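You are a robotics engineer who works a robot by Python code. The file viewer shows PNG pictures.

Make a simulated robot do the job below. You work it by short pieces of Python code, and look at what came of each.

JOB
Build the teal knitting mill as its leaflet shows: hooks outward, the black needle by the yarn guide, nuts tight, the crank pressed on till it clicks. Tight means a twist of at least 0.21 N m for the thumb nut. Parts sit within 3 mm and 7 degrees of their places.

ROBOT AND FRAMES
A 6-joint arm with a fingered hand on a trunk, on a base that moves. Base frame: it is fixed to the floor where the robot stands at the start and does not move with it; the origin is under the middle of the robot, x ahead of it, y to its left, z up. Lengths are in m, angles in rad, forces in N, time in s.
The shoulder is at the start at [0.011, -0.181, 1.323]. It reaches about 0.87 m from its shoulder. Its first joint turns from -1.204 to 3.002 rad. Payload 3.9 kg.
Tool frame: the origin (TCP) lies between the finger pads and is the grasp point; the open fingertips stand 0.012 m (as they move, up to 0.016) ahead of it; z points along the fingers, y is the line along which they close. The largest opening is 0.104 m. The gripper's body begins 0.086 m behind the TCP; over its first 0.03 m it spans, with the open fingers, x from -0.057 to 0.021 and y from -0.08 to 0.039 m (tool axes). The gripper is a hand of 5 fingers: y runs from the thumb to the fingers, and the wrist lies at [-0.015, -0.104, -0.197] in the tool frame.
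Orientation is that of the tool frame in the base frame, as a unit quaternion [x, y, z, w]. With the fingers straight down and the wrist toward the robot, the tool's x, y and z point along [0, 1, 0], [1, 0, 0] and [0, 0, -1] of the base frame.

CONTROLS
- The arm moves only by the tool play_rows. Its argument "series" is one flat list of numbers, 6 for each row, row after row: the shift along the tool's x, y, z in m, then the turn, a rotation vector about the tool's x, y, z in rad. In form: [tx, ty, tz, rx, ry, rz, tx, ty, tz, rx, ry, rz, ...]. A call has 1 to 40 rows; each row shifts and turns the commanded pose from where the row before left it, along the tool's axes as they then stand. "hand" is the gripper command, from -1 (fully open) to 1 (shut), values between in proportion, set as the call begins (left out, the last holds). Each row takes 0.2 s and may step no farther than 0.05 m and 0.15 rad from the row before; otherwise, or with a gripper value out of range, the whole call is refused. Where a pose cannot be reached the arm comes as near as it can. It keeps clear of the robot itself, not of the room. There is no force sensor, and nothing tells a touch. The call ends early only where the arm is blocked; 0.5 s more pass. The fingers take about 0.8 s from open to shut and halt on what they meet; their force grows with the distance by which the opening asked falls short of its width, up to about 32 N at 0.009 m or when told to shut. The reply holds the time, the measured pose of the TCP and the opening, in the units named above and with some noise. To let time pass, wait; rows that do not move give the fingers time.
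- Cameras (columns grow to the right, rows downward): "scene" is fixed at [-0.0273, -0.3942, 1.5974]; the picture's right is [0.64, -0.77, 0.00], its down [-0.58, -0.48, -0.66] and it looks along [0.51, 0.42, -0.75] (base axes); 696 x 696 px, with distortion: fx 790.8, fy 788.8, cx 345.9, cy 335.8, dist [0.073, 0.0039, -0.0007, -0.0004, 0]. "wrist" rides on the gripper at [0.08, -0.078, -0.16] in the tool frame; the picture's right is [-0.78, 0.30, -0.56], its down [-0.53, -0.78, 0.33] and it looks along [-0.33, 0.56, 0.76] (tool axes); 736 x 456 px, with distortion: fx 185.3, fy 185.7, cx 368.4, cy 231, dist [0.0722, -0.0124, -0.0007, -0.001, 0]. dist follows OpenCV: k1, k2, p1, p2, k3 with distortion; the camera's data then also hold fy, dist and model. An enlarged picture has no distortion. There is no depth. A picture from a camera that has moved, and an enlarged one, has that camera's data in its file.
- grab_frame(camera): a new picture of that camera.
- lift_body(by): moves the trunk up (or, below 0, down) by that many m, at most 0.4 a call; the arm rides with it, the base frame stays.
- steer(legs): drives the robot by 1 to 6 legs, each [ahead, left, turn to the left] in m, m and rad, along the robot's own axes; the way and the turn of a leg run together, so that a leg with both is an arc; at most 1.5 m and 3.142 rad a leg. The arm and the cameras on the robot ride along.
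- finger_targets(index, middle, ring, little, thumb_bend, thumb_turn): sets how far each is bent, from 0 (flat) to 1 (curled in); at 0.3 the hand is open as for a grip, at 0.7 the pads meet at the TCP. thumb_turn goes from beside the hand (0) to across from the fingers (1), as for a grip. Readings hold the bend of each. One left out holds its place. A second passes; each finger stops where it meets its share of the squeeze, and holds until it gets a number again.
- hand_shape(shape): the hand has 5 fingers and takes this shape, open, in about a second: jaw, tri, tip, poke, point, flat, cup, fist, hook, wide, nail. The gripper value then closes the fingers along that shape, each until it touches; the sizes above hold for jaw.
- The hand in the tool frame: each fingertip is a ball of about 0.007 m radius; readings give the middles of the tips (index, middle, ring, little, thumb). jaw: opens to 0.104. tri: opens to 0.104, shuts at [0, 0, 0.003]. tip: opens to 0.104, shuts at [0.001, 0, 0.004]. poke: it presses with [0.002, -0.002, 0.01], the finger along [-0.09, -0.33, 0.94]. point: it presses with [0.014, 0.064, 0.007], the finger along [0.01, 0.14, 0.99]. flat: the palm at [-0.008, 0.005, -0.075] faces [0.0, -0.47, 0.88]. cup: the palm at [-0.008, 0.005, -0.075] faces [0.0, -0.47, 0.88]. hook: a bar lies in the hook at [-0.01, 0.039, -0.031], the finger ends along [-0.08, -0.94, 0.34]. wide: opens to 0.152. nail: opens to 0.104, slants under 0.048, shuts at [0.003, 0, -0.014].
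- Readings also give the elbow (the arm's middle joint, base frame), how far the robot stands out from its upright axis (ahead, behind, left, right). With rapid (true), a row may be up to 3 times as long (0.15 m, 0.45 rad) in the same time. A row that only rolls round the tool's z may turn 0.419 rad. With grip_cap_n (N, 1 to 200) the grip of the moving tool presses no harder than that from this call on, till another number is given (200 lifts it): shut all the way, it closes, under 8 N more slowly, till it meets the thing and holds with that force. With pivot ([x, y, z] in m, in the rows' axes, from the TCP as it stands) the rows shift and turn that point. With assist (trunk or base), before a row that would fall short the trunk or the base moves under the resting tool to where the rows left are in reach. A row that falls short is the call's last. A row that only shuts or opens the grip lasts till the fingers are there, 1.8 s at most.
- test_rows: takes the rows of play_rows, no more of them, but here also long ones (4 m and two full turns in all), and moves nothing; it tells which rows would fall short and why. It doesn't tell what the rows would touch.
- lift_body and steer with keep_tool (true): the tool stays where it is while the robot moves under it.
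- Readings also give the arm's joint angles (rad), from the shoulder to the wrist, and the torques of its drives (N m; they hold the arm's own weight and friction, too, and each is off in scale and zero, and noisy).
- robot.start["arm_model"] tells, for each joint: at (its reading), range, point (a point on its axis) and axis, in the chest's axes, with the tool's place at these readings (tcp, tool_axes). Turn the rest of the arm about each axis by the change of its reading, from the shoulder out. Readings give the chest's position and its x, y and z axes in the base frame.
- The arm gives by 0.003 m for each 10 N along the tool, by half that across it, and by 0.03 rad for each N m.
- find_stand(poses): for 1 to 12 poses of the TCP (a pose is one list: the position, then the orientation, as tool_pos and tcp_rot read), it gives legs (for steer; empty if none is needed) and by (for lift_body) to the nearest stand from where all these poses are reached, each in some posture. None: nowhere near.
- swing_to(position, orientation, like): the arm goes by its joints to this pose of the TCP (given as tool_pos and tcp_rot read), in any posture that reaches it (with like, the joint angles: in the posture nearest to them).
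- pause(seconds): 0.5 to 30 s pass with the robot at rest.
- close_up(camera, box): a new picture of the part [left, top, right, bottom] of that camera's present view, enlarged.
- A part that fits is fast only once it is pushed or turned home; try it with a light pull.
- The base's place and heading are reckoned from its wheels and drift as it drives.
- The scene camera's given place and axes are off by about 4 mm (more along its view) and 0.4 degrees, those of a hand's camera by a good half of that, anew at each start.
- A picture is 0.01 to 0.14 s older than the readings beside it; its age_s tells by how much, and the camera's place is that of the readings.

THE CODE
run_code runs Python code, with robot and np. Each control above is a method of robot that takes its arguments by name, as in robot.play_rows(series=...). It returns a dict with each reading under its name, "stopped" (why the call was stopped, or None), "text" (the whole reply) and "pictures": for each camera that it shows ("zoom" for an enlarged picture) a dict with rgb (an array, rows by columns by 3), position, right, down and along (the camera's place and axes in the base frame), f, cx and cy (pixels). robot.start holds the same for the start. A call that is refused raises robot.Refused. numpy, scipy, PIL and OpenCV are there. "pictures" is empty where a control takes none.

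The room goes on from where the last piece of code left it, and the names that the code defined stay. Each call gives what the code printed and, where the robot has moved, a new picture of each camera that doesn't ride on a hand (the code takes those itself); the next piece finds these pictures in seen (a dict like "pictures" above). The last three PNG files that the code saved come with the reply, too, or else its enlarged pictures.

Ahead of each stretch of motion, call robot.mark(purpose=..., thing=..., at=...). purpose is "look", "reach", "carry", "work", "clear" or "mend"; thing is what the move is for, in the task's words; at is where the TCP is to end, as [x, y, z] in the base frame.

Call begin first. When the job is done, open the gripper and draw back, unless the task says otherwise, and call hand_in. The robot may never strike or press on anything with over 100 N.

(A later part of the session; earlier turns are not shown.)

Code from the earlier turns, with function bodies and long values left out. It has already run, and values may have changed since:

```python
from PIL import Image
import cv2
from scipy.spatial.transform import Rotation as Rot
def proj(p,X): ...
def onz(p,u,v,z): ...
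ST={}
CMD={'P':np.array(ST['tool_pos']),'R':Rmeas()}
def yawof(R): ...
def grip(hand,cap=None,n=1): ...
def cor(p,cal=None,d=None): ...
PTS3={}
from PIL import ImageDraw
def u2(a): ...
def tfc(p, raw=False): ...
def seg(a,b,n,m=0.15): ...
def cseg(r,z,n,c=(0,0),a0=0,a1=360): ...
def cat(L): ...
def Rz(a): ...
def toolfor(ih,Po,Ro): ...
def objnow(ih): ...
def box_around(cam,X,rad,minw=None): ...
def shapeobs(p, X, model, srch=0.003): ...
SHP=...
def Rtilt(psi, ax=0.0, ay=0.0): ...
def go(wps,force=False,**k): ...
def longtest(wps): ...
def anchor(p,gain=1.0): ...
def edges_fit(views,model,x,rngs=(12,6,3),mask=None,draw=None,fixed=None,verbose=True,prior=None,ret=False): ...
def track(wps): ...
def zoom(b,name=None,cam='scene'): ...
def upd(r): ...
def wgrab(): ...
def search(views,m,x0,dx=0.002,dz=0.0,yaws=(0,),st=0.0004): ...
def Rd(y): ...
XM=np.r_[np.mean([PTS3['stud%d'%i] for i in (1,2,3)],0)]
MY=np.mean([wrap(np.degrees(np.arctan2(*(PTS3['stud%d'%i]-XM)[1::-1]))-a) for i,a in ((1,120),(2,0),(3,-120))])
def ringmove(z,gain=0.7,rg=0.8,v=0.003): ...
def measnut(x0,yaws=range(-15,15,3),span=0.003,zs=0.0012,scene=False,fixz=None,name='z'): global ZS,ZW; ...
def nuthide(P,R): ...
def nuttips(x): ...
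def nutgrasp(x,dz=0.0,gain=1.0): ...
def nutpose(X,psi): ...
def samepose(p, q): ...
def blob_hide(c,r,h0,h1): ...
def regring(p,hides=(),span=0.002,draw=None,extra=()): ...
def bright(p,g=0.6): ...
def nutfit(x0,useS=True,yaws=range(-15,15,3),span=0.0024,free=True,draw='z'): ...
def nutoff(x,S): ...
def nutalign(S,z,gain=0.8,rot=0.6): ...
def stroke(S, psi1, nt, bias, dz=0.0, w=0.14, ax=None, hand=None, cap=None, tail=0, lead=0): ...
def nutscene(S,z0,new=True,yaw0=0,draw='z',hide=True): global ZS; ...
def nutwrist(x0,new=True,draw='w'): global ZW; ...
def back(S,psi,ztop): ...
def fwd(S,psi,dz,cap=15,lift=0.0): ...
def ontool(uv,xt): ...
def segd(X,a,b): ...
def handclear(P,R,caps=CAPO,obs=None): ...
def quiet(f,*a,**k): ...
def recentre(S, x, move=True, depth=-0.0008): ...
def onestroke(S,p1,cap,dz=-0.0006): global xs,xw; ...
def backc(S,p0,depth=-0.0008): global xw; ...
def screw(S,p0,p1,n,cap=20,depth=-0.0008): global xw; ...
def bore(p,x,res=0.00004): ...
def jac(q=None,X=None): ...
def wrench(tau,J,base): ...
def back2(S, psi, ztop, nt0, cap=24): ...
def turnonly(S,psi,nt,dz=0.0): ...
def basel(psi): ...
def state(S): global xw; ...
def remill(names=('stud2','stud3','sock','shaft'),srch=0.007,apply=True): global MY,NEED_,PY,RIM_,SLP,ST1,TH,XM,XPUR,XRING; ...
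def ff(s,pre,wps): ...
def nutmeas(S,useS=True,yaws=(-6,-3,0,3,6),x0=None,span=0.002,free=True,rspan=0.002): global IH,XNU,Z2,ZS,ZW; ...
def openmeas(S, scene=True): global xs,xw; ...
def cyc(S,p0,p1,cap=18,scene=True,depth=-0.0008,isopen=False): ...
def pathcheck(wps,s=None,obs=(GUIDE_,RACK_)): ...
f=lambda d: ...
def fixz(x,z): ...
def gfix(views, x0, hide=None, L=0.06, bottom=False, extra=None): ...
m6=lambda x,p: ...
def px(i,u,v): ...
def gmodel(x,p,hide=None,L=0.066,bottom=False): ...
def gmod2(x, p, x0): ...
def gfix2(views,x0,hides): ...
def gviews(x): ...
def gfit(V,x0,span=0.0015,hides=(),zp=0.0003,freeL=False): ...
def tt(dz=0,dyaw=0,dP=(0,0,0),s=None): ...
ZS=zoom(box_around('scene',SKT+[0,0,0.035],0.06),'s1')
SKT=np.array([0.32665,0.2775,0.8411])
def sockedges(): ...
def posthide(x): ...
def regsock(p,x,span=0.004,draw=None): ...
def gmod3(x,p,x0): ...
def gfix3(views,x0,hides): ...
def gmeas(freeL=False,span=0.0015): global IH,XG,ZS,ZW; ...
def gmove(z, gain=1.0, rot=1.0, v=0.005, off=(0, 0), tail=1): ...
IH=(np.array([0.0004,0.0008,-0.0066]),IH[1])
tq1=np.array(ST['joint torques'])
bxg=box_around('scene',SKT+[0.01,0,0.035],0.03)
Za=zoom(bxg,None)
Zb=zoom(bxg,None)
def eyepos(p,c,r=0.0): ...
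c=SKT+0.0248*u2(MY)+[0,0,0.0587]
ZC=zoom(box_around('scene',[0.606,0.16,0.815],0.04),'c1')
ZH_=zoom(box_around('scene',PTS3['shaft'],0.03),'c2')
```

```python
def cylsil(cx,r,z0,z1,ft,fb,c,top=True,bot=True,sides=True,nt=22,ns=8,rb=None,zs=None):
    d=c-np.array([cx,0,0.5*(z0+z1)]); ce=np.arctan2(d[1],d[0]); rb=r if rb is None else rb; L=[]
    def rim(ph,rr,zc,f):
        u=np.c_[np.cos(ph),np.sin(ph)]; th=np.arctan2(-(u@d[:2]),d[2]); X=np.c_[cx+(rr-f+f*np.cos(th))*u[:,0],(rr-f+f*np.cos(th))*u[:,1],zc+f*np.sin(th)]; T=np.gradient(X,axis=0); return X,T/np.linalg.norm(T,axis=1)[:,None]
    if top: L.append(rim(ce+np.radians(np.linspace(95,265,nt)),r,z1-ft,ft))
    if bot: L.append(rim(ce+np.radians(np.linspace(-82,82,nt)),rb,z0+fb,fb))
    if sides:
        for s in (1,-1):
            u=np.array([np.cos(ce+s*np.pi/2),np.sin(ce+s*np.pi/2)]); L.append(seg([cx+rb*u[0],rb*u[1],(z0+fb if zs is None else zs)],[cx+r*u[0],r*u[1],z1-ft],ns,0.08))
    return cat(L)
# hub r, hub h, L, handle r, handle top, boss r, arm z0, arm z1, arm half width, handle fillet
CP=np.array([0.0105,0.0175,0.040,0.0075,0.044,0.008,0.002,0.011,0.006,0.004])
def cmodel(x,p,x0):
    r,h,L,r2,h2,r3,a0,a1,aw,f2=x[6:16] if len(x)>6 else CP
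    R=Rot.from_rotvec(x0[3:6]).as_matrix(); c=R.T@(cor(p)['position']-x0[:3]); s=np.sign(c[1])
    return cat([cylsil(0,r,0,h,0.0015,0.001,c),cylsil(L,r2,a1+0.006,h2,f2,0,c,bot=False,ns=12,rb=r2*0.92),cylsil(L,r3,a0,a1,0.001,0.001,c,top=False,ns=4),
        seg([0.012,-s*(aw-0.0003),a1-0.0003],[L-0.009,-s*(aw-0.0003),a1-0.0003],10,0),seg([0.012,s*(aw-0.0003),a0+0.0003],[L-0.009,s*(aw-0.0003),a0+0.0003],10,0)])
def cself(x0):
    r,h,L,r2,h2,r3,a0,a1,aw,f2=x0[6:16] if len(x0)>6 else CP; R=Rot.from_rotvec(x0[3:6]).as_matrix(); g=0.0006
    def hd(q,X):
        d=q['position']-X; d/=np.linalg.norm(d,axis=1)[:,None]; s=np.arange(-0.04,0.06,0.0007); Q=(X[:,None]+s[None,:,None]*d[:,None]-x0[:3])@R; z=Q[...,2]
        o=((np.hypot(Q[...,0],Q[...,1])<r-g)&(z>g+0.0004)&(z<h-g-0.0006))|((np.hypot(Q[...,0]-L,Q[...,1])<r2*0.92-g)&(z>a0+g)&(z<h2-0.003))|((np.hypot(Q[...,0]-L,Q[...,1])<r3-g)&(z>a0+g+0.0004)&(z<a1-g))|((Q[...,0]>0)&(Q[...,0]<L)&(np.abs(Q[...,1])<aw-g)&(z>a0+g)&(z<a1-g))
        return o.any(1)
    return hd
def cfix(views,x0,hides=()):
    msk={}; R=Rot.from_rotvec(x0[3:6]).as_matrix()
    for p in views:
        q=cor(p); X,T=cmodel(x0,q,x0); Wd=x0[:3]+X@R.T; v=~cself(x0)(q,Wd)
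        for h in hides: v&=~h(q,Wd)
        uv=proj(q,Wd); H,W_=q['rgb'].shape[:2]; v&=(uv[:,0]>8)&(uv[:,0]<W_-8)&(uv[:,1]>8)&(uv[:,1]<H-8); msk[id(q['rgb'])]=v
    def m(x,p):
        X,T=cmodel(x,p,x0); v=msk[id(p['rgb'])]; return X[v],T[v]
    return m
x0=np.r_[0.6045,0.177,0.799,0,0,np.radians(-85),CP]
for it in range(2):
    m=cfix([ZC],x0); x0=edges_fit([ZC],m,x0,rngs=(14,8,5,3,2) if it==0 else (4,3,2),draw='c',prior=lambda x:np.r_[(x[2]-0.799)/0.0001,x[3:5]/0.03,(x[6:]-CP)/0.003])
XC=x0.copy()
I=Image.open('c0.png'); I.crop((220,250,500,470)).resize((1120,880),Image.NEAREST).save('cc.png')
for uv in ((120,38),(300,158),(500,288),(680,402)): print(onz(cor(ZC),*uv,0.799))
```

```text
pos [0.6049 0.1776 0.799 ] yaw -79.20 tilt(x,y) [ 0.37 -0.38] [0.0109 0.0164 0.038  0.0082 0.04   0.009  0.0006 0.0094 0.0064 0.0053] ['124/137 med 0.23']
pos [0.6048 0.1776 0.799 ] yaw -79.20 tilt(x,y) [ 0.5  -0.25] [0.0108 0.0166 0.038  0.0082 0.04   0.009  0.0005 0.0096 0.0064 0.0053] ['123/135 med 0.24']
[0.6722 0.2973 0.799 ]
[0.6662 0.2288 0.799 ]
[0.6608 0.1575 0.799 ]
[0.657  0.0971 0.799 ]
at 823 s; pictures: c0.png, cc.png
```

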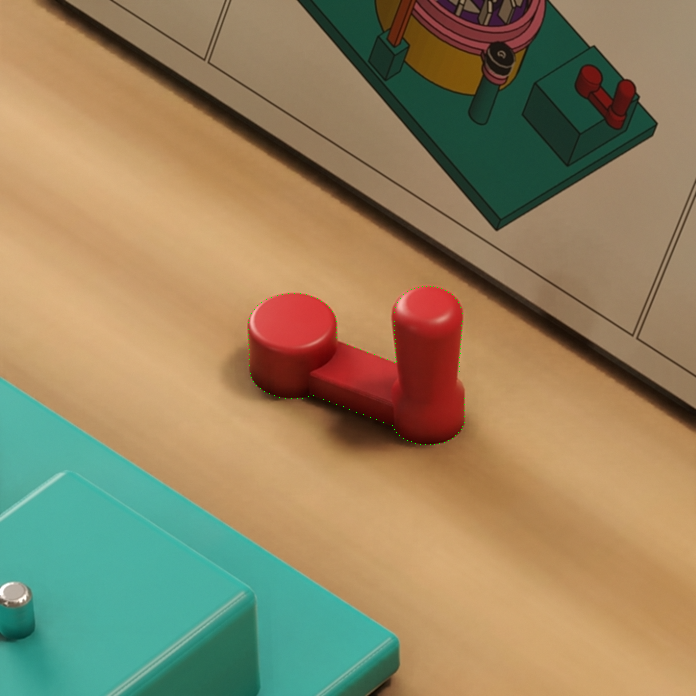

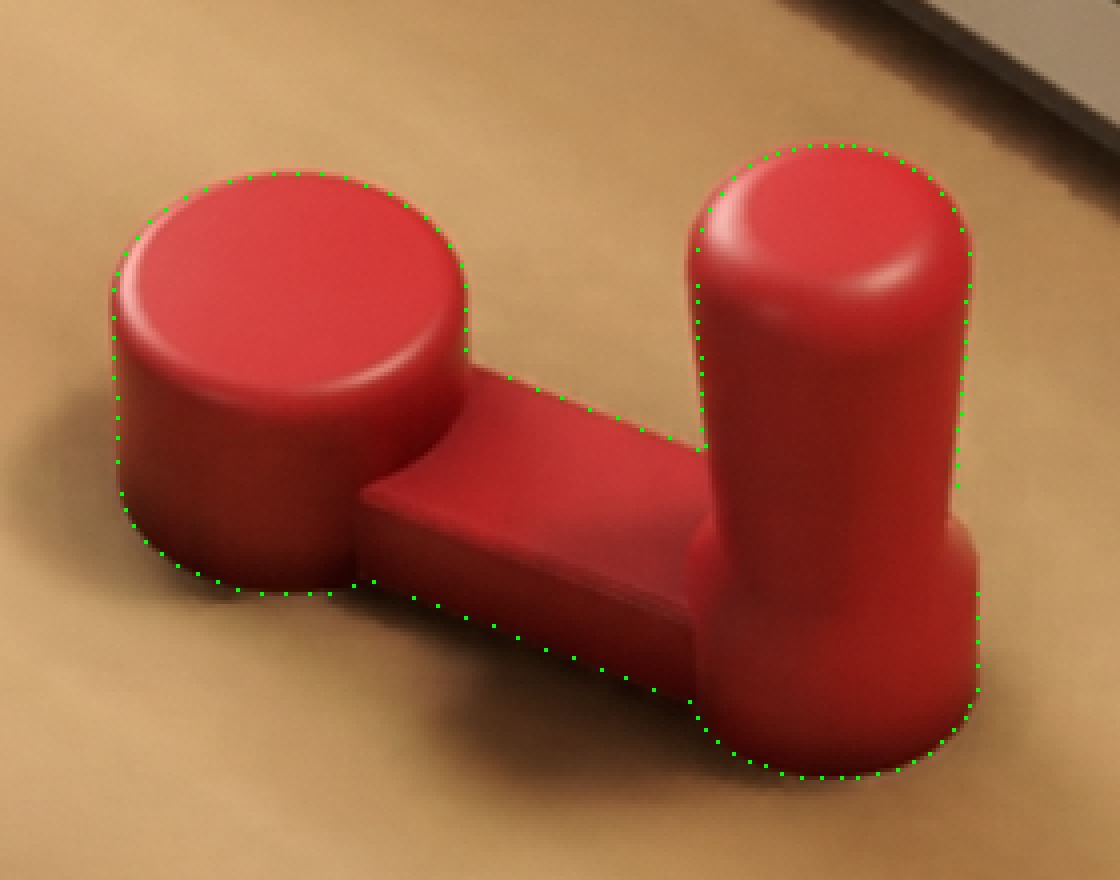

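```python
CP=XC[6:].copy()
P0=CMD['P'].copy(); R0=CMD['R'].copy()
out=[(P0+[0,0,0.0025],R0),(P0+[0,0,0.004],R0),(P0+[0,0,0.005],R0),(P0+[0,0,0.016],R0),(P0+[0.004,-0.002,0.04],R0,0.02)]
PRE=np.array([0.598,0.177,0.852])
out2=[(np.array([0.37,0.26,0.94]),Rd(72)),(np.array([0.50,0.21,0.93]),Rd(46)),(np.array([0.57,0.185,0.89]),Rtilt(32,-2)),(PRE,Rtilt(28,-3),0.03)]
print(longtest([(w_[0],w_[1]) for w_ in out+out2]+[(np.array([0.6048,0.1776,0.812]),Rtilt(28,-3)),(np.array([0.59,0.17,0.88]),Rtilt(26,-3)),(np.array([0.464,0.133,0.89]),Rtilt(15,-3)),(np.array([0.464,0.133,0.85]),Rtilt(15,-3))]))
print(track(out+out2))
robot.mark(purpose='clear',thing='yarn guide',at=[float(v) for v in out[-1][0]])
go(out,hand=0.52,ease=False)
robot.mark(purpose='reach',thing='crank',at=[0.6048,0.1776,0.813])
go(out2,w=0.14,v=0.045)
upd(robot.hand_shape(shape='tri')); print(ST['fingertips'],ST['gripper_width'])
a=wgrab()
ZW=zoom(box_around('wrist',XC[:3]+[0,-0.012,0.015],0.045),'w1','wrist'); ZS=zoom(box_around('scene',SKT+[0.01,0,0.035],0.04),'s1')
```

```text
every row is in reach
('ok', array([ 0.44,  0.31,  1.25,  0.55, -1.06, -0.43]), np.float64(0.12))
t 824.3 pos [0.3321, 0.2746, 0.9306] dP mm [ 1.4 -0.8  2.4] dR deg [ 0.42 -0.46  0.16] yaw 81.9 w 0.0275 stop None chest z 1.3223
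t 827.9 pos [0.6016, 0.1767, 0.8554] dP mm [ 3.6 -0.3  3.4] dR deg [ 0.37 -0.41  0.37] yaw 28.4 w 0.0275 stop None chest z 1.3219
[[0.0069, 0.055, 0.004], [-0.0092, 0.0542, 0.0046], [-0.0253, -0.0071, -0.0556], [-0.0358, -0.0081, -0.0619], [0.0005, -0.0584, 0.0023]] 0.1001
cam-tool [0.6019 0.1798 0.8551] minus cmd mm [3.9 2.8 3.1] deg [ 0.28 -0.52  0.43]
at 829 s; pictures: scene, w1.png, s1.png
```

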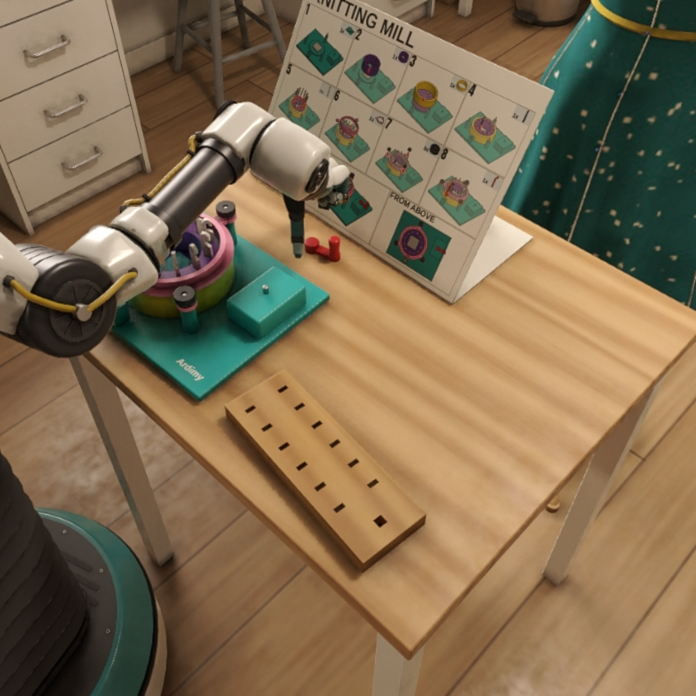

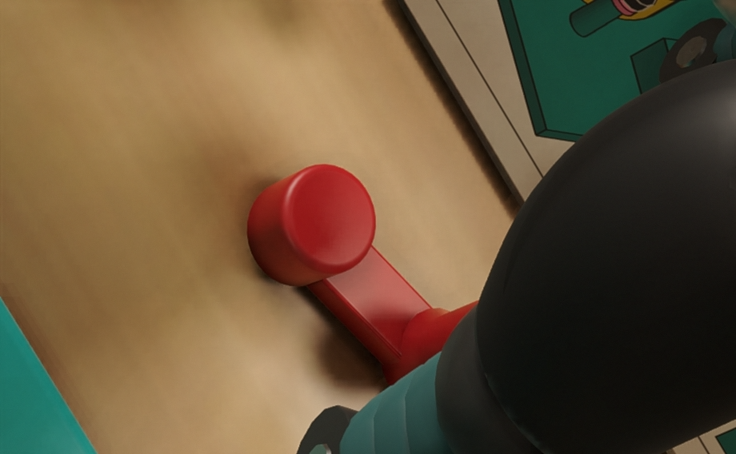

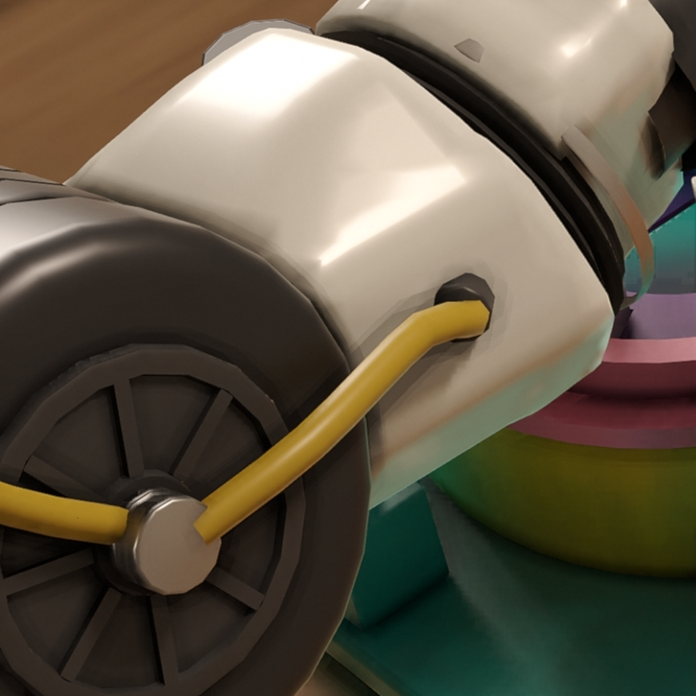

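```python
def thumbhide(P,R):
    h0=nuthide(P,R)
    def h(q,X):
        out=h0(q,X)
        if q['position'][2]<1.4:
            uv=np.atleast_2d(proj(q,X)); H,Wd=q['rgb'].shape[:2]; im=cv2.GaussianBlur(q['rgb'],(0,0),1).astype(float); red=(im[...,0]>1.7*im[...,1]+8)
            red=cv2.dilate(red.astype(np.uint8),np.ones((25,25),np.uint8)); u=np.clip(uv[:,0],0,Wd-1).astype(int); v=np.clip(uv[:,1],0,H-1).astype(int); out|=red[v,u]==0
        return out
    return h
ZW.pop('d',None)
x0=XC.copy()
for it in range(3):
    m=cfix([ZW],x0); m6=lambda x,p:m(np.r_[x[:6],x0[6:]],p)
    x1=search([ZW],m6,x0[:6],0.004 if it==0 else 0.0008,0.0,(0,),st=0.0004); x1=np.r_[x1,x0[6:]]; m=cfix([ZW],x1,[thumbhide(*tfc(ZW))])
    xw=edges_fit([ZW],m6,x1[:6],rngs=(6,4,2.5),fixed=[2,3,4,5])
    ZW['d']=ZW.get('d',np.zeros(6))+np.r_[x0[:3]-xw[:3],0,0,0]; print(ZW['d'])
    m=cfix([ZC,ZW],x0,[lambda q,X:thumbhide(*tfc(ZW))(q,X)&(q['position'][2]<1.4)])
    x0=edges_fit([ZC,ZW],m,x0,rngs=(8,5,3,2),draw='c',prior=lambda x:np.r_[(x[2]-0.799)/0.0001,x[3:5]/0.02,(x[6:]-CP)/0.003])
P,R=tfc(ZW); print(P,P-CMD['P'])
```

```text
pos [0.6065 0.1774 0.799 ] yaw -79.20 tilt(x,y) [ 0.5  -0.25] [] ['58/87 med 0.58']
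[-0.0016  0.0002  0.      0.      0.      0.    ]
pos [0.6049 0.1775 0.799 ] yaw -79.41 tilt(x,y) [ 0.58 -0.23] [0.0109 0.0164 0.038  0.0081 0.04   0.0091 0.0009 0.0092 0.0068 0.005 ] ['122/136 med 0.26', '80/87 med 0.24']
pos [0.6049 0.1775 0.799 ] yaw -79.41 tilt(x,y) [ 0.58 -0.23] [] ['78/85 med 0.25']
[-0.0017  0.0002  0.      0.      0.      0.    ]
pos [0.6048 0.1775 0.799 ] yaw -79.46 tilt(x,y) [ 0.53 -0.23] [0.0109 0.0165 0.038  0.0082 0.04   0.0091 0.0009 0.0092 0.0069 0.005 ] ['120/135 med 0.27', '79/86 med 0.25']
pos [0.6049 0.1775 0.799 ] yaw -79.46 tilt(x,y) [ 0.53 -0.23] [] ['79/85 med 0.25']
[-0.0017  0.0002  0.      0.      0.      0.    ]
pos [0.6048 0.1775 0.799 ] yaw -79.43 tilt(x,y) [ 0.5  -0.28] [0.0109 0.0164 0.038  0.0081 0.04   0.0091 0.0009 0.0092 0.0069 0.0049] ['122/135 med 0.26', '80/85 med 0.24']
[0.6002 0.18   0.8551] [0.0022 0.003  0.0031]
at 829 s; pictures: c0.png, c1.png
```

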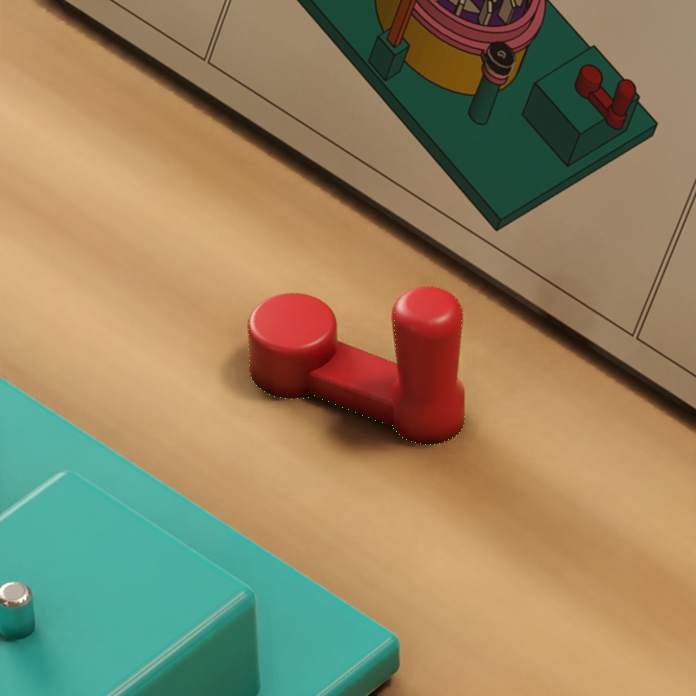

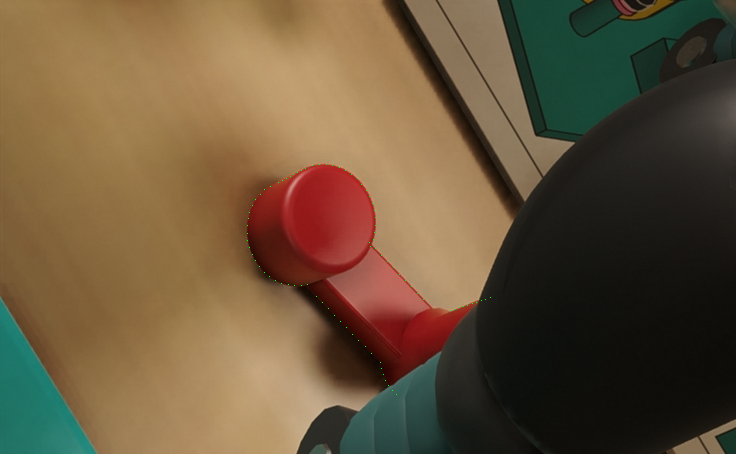

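```python
XC=x0.copy(); CP=XC[6:].copy(); XC[3:5]=0
anchor(ZW)
Rg=Rtilt(27.6,-3); Pg=np.array([XC[0],XC[1],0.799+0.0105])-Rg@np.array([0.0003,0.0005,0.0035]); print(Pg)
go([(Pg+[-0.0005,0.0003,0.018],Rg,0.012),(Pg+[0,0,0.0005],Rg,0.009)],hand=0.42,ease=False,tail=1)
print(ST['fingertips'])
ZW=zoom(box_around('wrist',XC[:3]+[0,-0.005,0.012],0.035),'w1','wrist')
x0=XC.copy(); m=cfix([ZW],x0,[nuthide(*tfc(ZW))]); m6=lambda x,p:m(np.r_[x[:6],CP],p)
x1=search([ZW],m6,x0[:6],0.004,0.0,(0,),st=0.0004); m=cfix([ZW],np.r_[x1,CP],[thumbhide(*tfc(ZW))])
xw=edges_fit([ZW],m6,x1[:6],rngs=(6,4,2.5),fixed=[3,4],draw='c',prior=lambda x:np.r_[(x[2]-0.799)/0.001])
P,R=tfc(ZW); print('hub grip point in tool',(R.T@(xw[:3]+[0,0,0.0105]-P)*1e3).round(1),P)
```

```text
[0.6044 0.1769 0.813 ]
t 830.5 pos [0.6055, 0.1757, 0.8167] dP mm [ 1.1 -1.2  3.2] dR deg [ 0.28 -0.35  0.35] yaw 27.9 w 0.0308 stop None chest z 1.3219
[[0.0093, 0.0209, 0.004], [-0.0094, 0.0201, 0.0038], [-0.0248, -0.007, -0.0565], [-0.0358, -0.0081, -0.0619], [0.0007, -0.0228, 0.0032]]
pos [0.6054 0.1771 0.7988] yaw -79.80 tilt(x,y) [ 0. -0.] [] ['51/52 med 0.28']
hub grip point in tool [ 1.3 -0.4  5.1] [0.6061 0.176  0.8145]
at 831 s; pictures: scene, w1.png, c0.png
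```

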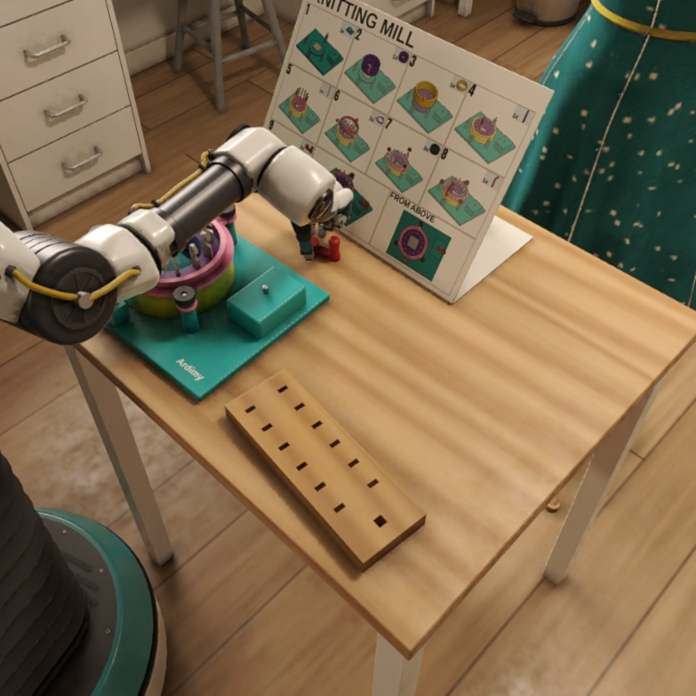

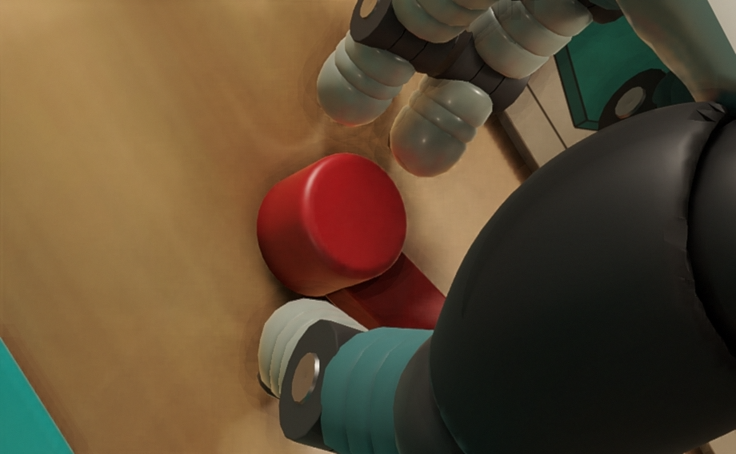

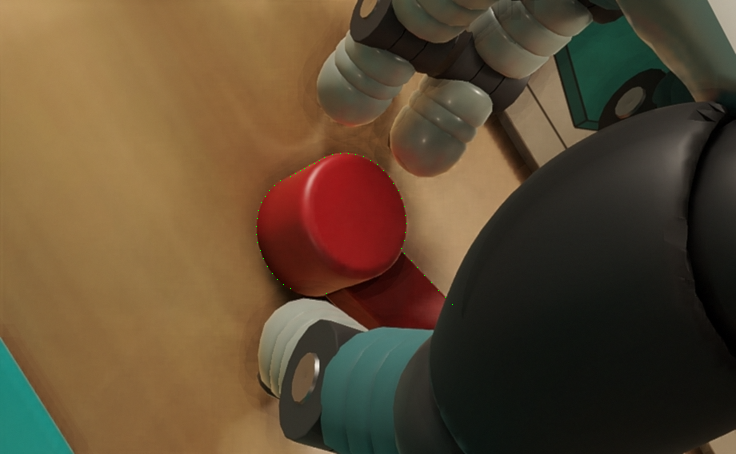

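```python
Pg2=CMD['P']+CMD['R']@np.array([0.0009,-0.0003,0.0017])
go([(Pg2,None)],ease=False)
grip(1,cap=20,n=2); print(ST['fingertips'],ST['gripper_width'])
SH=PTS3['shaft'].copy()
robot.mark(purpose='carry',thing='crank',at=[float(SH[0]),float(SH[1]),0.864])
go([(Pg2+[0,0,0.004],None),(Pg2+[-0.003,-0.001,0.03],None,0.012)],ease=False)
print(ST['fingertips'],ST['gripper_width'])
ZW=zoom(box_around('wrist',CMD['P']-[0,0,0.005],0.035),'w1','wrist'); ZS=zoom(box_around('scene',CMD['P']+[0,-0.015,0],0.035),'s1')
```

```text
t 831.1 pos [0.6045, 0.175, 0.8133] dP mm [ 0.7 -2.6  1.5] dR deg [ 0.28 -0.35  0.35] yaw 27.9 w 0.0316 stop None chest z 1.3219
t 832.8 pos [0.6045, 0.1751, 0.8133] dP mm [ 0.7 -2.5  1.5] dR deg [ 0.28 -0.35  0.35] yaw 27.9 w 0.013 stop None chest z 1.3219
[[0.0094, 0.014, 0.0035], [-0.0087, 0.0127, 0.0035], [-0.0253, -0.0078, -0.0616], [-0.0361, -0.0069, -0.0675], [0.0002, -0.0151, 0.0031]] 0.013
t 834.1 pos [0.599, 0.1756, 0.8423] dP mm [-1.8 -1.   0.5] dR deg [ 0.28 -0.35  0.35] yaw 27.9 w 0.0131 stop None chest z 1.3219
[[0.0094, 0.014, 0.0035], [-0.0087, 0.0127, 0.0035], [-0.0258, -0.0056, -0.0657], [-0.0368, -0.0055, -0.0692], [-0.0006, -0.0142, 0.0024]] 0.0131
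at 834 s; pictures: scene, w1.png, s1.png
```

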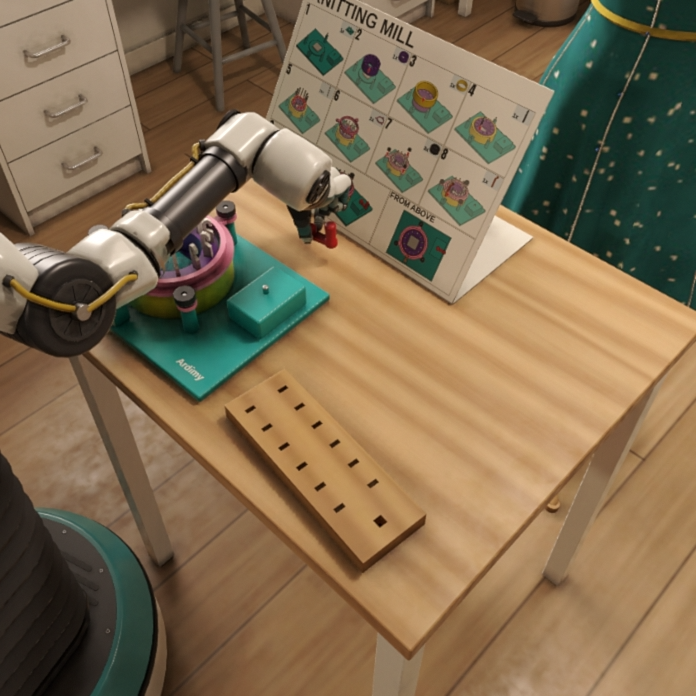

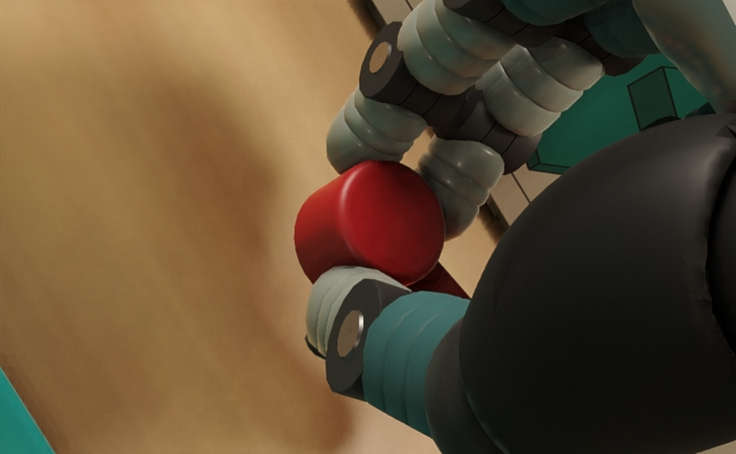

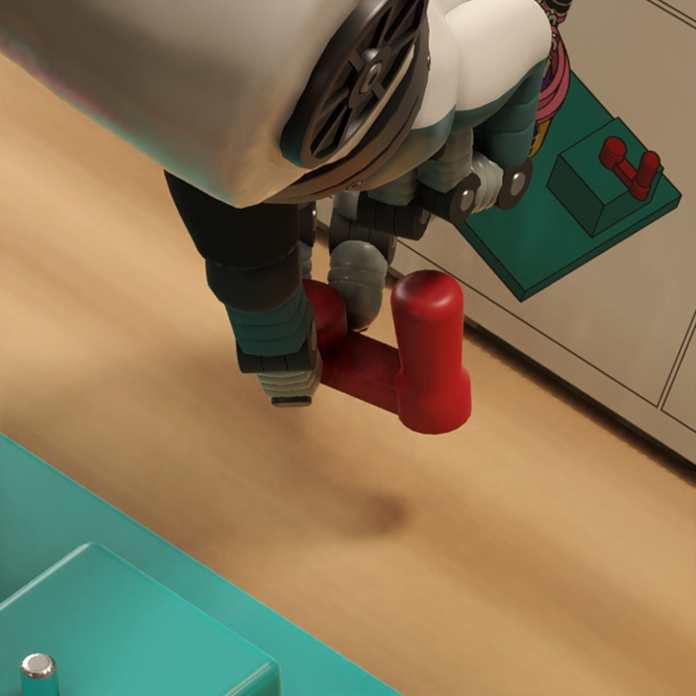

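```python
def redhide(q,X):
    # model points that are not on a border of the red body
    uv=np.atleast_2d(proj(q,X)); H,Wd=q['rgb'].shape[:2]; im=cv2.GaussianBlur(q['rgb'],(0,0),1).astype(float); red=(im[...,0]>2.2*im[...,1]+6)
    red=cv2.dilate(red.astype(np.uint8),np.ones((21,21),np.uint8)); u=np.clip(uv[:,0],0,Wd-1).astype(int); v=np.clip(uv[:,1],0,H-1).astype(int); return red[v,u]==0
def cfit(V,x0,span=0.002,dz=0.0012,tp=0.05,zp=0.003,hides=(),fixed=None):
    P,R=tfc(V[0]); h=nuthide(P,R); x0=np.r_[x0[:6],CP]; m=cfix(V,x0,[h]+list(hides)); m6=lambda x,p:m(np.r_[x[:6],CP],p)
    x1=search(V,m6,x0[:6],span,dz,(-3,0,3),st=0.0004)
    for rg in ((9,6,4),(4,3,2)):
        m=cfix(V,np.r_[x1,CP],[h,redhide]+list(hides))
        x1=edges_fit(V,m6,x1,rngs=rg,draw='c',verbose=rg[0]==4,fixed=fixed,prior=lambda x:np.r_[(x[2]-x0[2])/zp,(x[3:5]-x0[3:5])/tp])
    print('hub foot in tool',(R.T@(x1[:3]-P)*1e3).round(1),'tool-cmd',((P-CMD['P'])*1e3).round(1)); return x1
P,R=tfc(ZW); x0=np.r_[P+R@np.array([0.0003,0,0.0035])-[0,0,0.0105],0,0,np.radians(-79.5)]
xa=cfit([ZW],x0,0.003,0,zp=0.0005)
xb=cfit([ZW,ZS],xa,0.0012)
Image.open('c0.png').crop((250,110,510,340)).resize((780,690),Image.NEAREST).save('cc0.png'); Image.open('c1.png').crop((260,240,500,450)).resize((720,630),Image.NEAREST).save('cc1.png')
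```

```text
pos [0.602  0.177  0.8276] yaw -82.88 tilt(x,y) [0.41 0.84] [] ['27/28 med 0.06']
hub foot in tool [ 0.1  1.1 13.9] tool-cmd [-0.4 -0.6 -0.3]
pos [0.6009 0.1772 0.8294] yaw -84.37 tilt(x,y) [-0.12  2.28] [] ['29/31 med 0.24', '77/90 med 0.45']
hub foot in tool [ 0.8  0.3 12.1] tool-cmd [-0.4 -0.6 -0.3]
at 834 s; pictures: c1.png, cc0.png, cc1.png
```

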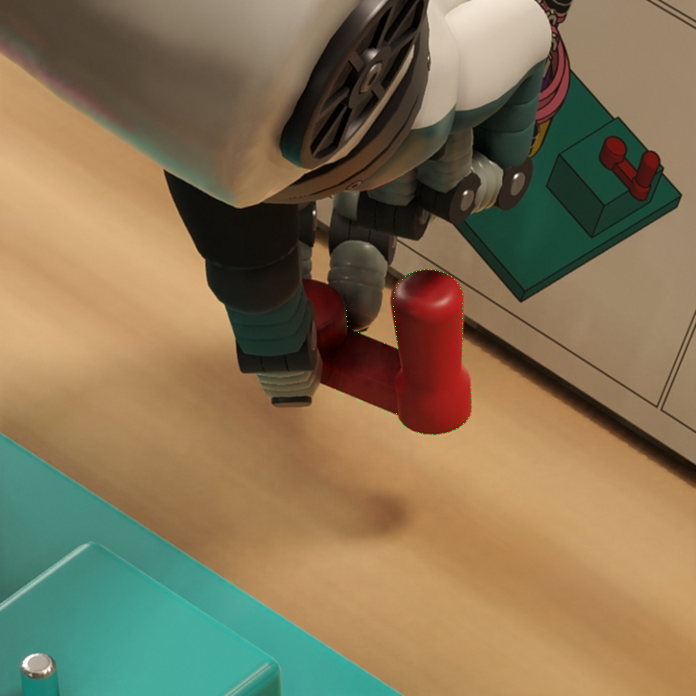

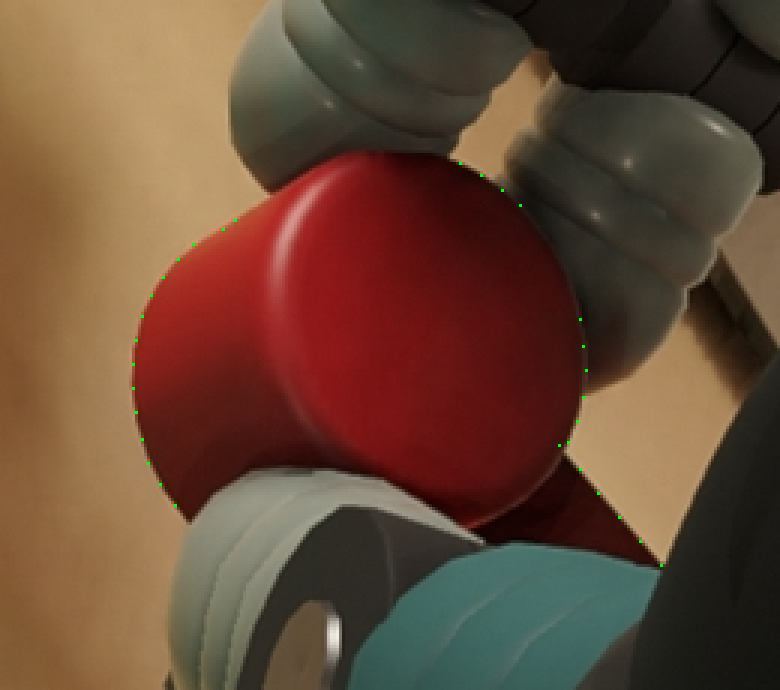

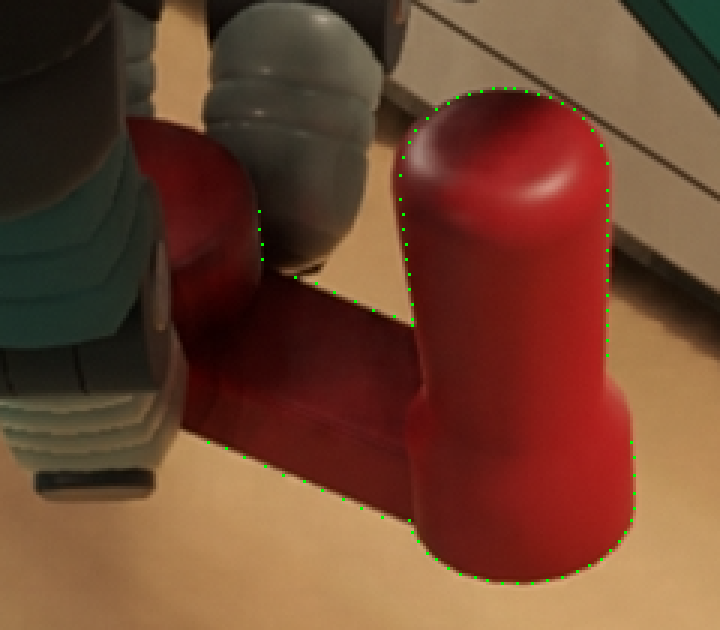

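```python
P,R=tfc(ZW); Ro=Rot.from_rotvec([np.radians(-1.7),0,0]).as_matrix()@Rz(-84)
IH=(np.array([0.0004,0.0007,0.0132]),R.T@Ro)
CY=MY-90
Pe,Re=toolfor(IH,SH+[0,0,0.007],Rz(CY)); print(Pe,yawof(Re))
Rm_=Rot.from_matrix([CMD['R'],Re]).mean().as_matrix()
go([(np.array([0.587,0.172,0.868]),CMD['R']),(np.array([0.535,0.156,0.885]),Rm_),(Pe,Re,0.03)],v=0.03,tail=1)
ZW=zoom(box_around('wrist',SH+[0,0,0.005],0.05),'w1','wrist'); ZS=zoom(box_around('scene',SH+[0,-0.01,0.01],0.035),'s1')
```

```text
[0.4626 0.1323 0.8799] 19.570046374636693
t 836.5 pos [0.4627, 0.1287, 0.8811] dP mm [ 0.1 -3.6  1.2] dR deg [ 0.2  -0.77  0.29] yaw 19.9 w 0.0131 stop None chest z 1.3219
at 837 s; pictures: scene, w1.png, s1.png
```

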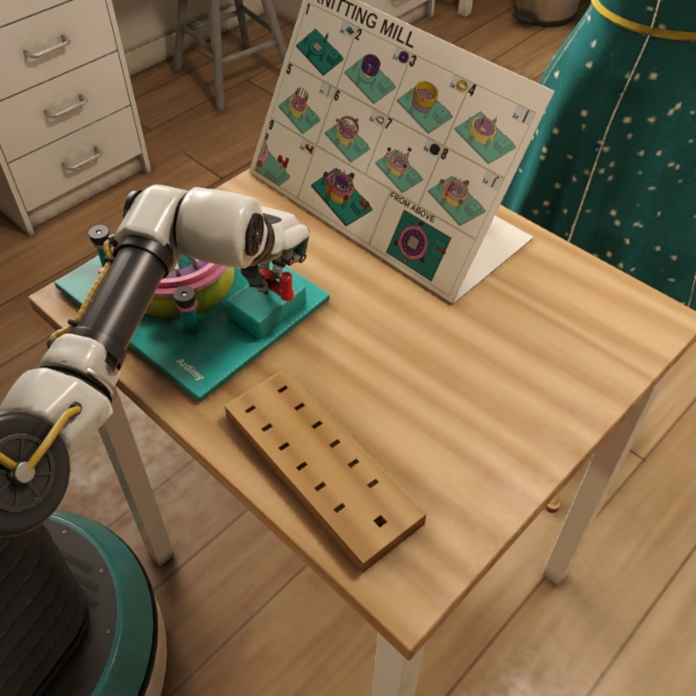

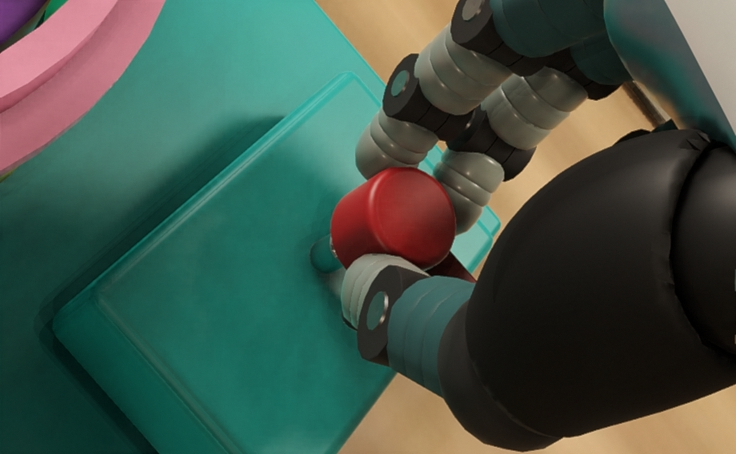

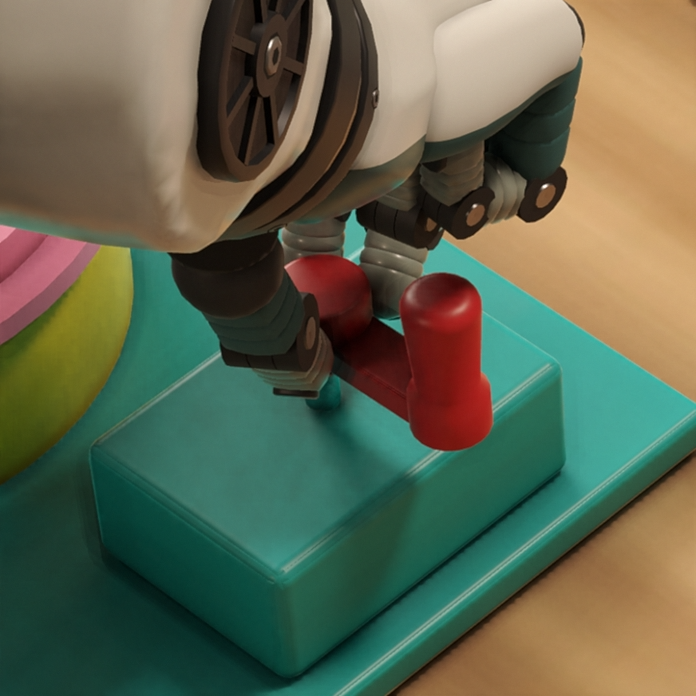

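```python
def shm(p,r=0.004,z0=0.848,top=True):
    return cylsil(0,r,z0-SH[2],0,0.0013,0.0001,cor(p)['position']-SH,top=top,nt=16,ns=8)
x=edges_fit([ZH_],lambda x,p:shm(p,x[6],x[7]),np.r_[SH,0,0,0,0.004,0.848],rngs=(6,4,2.5),fixed=[2,3,4,5],draw='h')
SH=x[:3].copy(); SHR,GBZ=x[6],x[7]; print(SH,PTS3['shaft'])
# better handle shape, from the pictures of the crank on the table
def cmodel(x,p,x0):
    r,h,L,r2,h2,r3,a0,a1,aw,f2,r4,b0=x[6:18] if len(x)>6 else CP
    R=Rot.from_rotvec(x0[3:6]).as_matrix(); c=R.T@(cor(p)['position']-x0[:3]); s=np.sign(c[1])
    return cat([cylsil(0,r,0,h,0.0015,0.001,c,nt=34),cylsil(L,r2,0.016,h2,f2,0,c,bot=False,ns=12,rb=r4),cylsil(L,r3,b0,0.009,0.001,0.001,c,top=False,ns=4),
        seg([0.012,-s*(aw-0.0003),a1-0.0003],[L-0.009,-s*(aw-0.0003),a1-0.0003],10,0),seg([0.012,s*(aw-0.0003),a0+0.0003],[L-0.009,s*(aw-0.0003),a0+0.0003],10,0)])
def cself(x0):
    r,h,L,r2,h2,r3,a0,a1,aw,f2=x0[6:16] if len(x0)>6 else CP[:10]; R=Rot.from_rotvec(x0[3:6]).as_matrix(); g=0.0006
    def hd(q,X):
        d=q['position']-X; d/=np.linalg.norm(d,axis=1)[:,None]; s=np.arange(-0.04,0.06,0.0007); Q=(X[:,None]+s[None,:,None]*d[:,None]-x0[:3])@R; z=Q[...,2]
        o=((np.hypot(Q[...,0],Q[...,1])<r-g)&(z>g+0.0004)&(z<h-g-0.0006))|((np.hypot(Q[...,0]-L,Q[...,1])<0.0068)&(z>a0+g)&(z<h2-0.003))|((np.hypot(Q[...,0]-L,Q[...,1])<r3-g)&(z>a0+g+0.0004)&(z<a1-g))|((Q[...,0]>0)&(Q[...,0]<L)&(np.abs(Q[...,1])<aw-g)&(z>a0+g)&(z<a1-g))
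        return o.any(1)
    return hd
CP=np.r_[CP[:10],0.0073,0.0005]; CP[3]=0.0086
x0=np.r_[XC[:6],CP]; m=cfix([ZC],x0)
x0=edges_fit([ZC],m,x0,rngs=(5,3,2),draw='c',fixed=[2,3,4],prior=lambda x:np.r_[(x[6:]-CP)/0.002,(x[5]-XC[5])/0.003])
CP=x0[6:].copy()
Image.open('c0.png').crop((220,250,500,470)).resize((1120,880),Image.NEAREST).save('cc.png')
Image.open('h0.png').crop((300,310,400,420)).resize((600,660),Image.NEAREST).save('hh.png')
Z2=zoom(box_around('wrist',0.55*SH+0.45*XM,0.10),None,'wrist'); regring(Z2,[blob_hide(CMD['P'],0.018,0.86,0.89)],span=0.004,draw='r')
```

```text
pos [0.4641 0.1334 0.8598] yaw 0.00 tilt(x,y) [0. 0.] [0.0039 0.8489] ['44/48 med 0.02']
[0.4641 0.1334 0.8598] [0.4639 0.1335 0.8598]
pos [0.6049 0.1775 0.799 ] yaw -79.42 tilt(x,y) [ 0. -0.] [0.0108 0.0164 0.0381 0.0085 0.0395 0.0089 0.0008 0.009  0.0067 0.0049 0.0071 0.0004] ['144/156 med 0.06']
regring [ 0.3  0.6  0.1 -0.2  1.2 -2. ] inliers 0.60 of 378
at 837 s; pictures: cc.png, hh.png, r0.png
```

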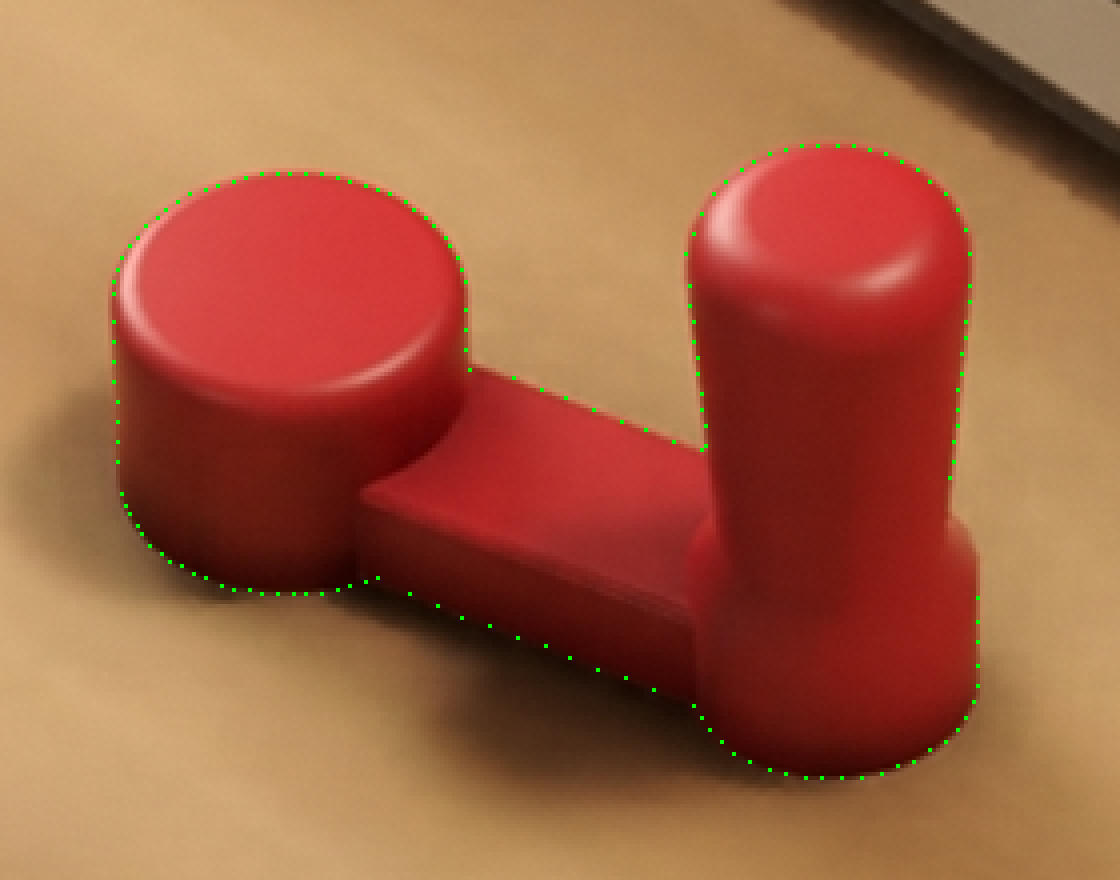

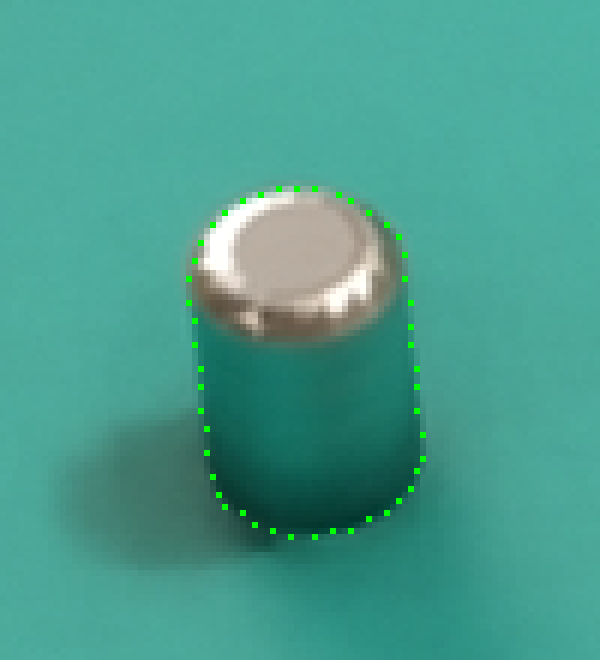

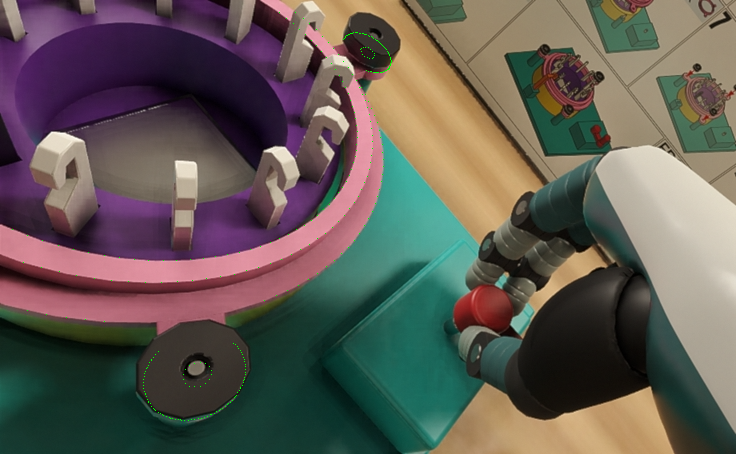

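```python
NUTH=[blob_hide(PTS3['stud%d'%i],0.016,0.866,0.881) for i in (1,2,3)]
def cmeas(x0=None,span=0.0016,dz=0.0012,useshaft=True,tp=0.05):
    global ZW,ZS,Z2,XC,IH
    xc=objnow(IH) if x0 is None else x0
    Z2=zoom(box_around('wrist',0.55*SH+0.45*XM,0.10),None,'wrist'); regring(Z2,NUTH+[blob_hide(CMD['P'],0.018,0.85,0.89)],span=0.003)
    ZW=zoom(box_around('wrist',xc[:3],0.02),None,'wrist'); ZS=zoom(box_around('scene',SH+[0,-0.012,0.008],0.03),None); ZW['d']=Z2['d'].copy()
    P,R=tfc(ZW)
    if x0 is None: xc=np.r_[P+R@IH[0],Rot.from_matrix(R@IH[1]).as_rotvec()]
    x=cfit([ZW,ZS],xc,span,dz,tp=tp); Ro=Rot.from_rotvec(x[3:6]).as_matrix(); XC=x; IH=(R.T@(x[:3]-P),R.T@Ro)
    print('foot - shaft top',((x[:3]-SH)*1e3).round(2),'over gearbox %.1f'%((x[2]-GBZ)*1e3))
    I=Image.open('c0.png'); d=ImageDraw.Draw(I)
    for u,v in proj(cor(ZW),SH+shm(ZW,SHR,GBZ,False)[0]): d.point([u,v],fill=(255,255,0))
    uv=proj(cor(ZW),x[:3]); I.crop((uv[0]-130,uv[1]-110,uv[0]+150,uv[1]+110)).resize((840,660),Image.NEAREST).save('cc0.png')
    uv=proj(cor(ZS),x[:3]); Image.open('c1.png').crop((uv[0]-90,uv[1]-120,uv[0]+190,uv[1]+130)).resize((840,750),Image.NEAREST).save('cc1.png')
    return x
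x=cmeas()
```

```text
regring [ 0.3  0.6 -0.1  0.2  0.3 -1.6] inliers 0.95 of 172
pos [0.4654 0.1318 0.8672] yaw -92.42 tilt(x,y) [-0.19  0.74] [] ['31/40 med 0.43', '76/83 med 0.24']
hub foot in tool [-0.1  1.1 13.1] tool-cmd [ 0.9 -1.5  0.2]
foot - shaft top [ 1.31 -1.63  7.36] over gearbox 18.3
at 837 s; pictures: c1.png, cc0.png, cc1.png
```

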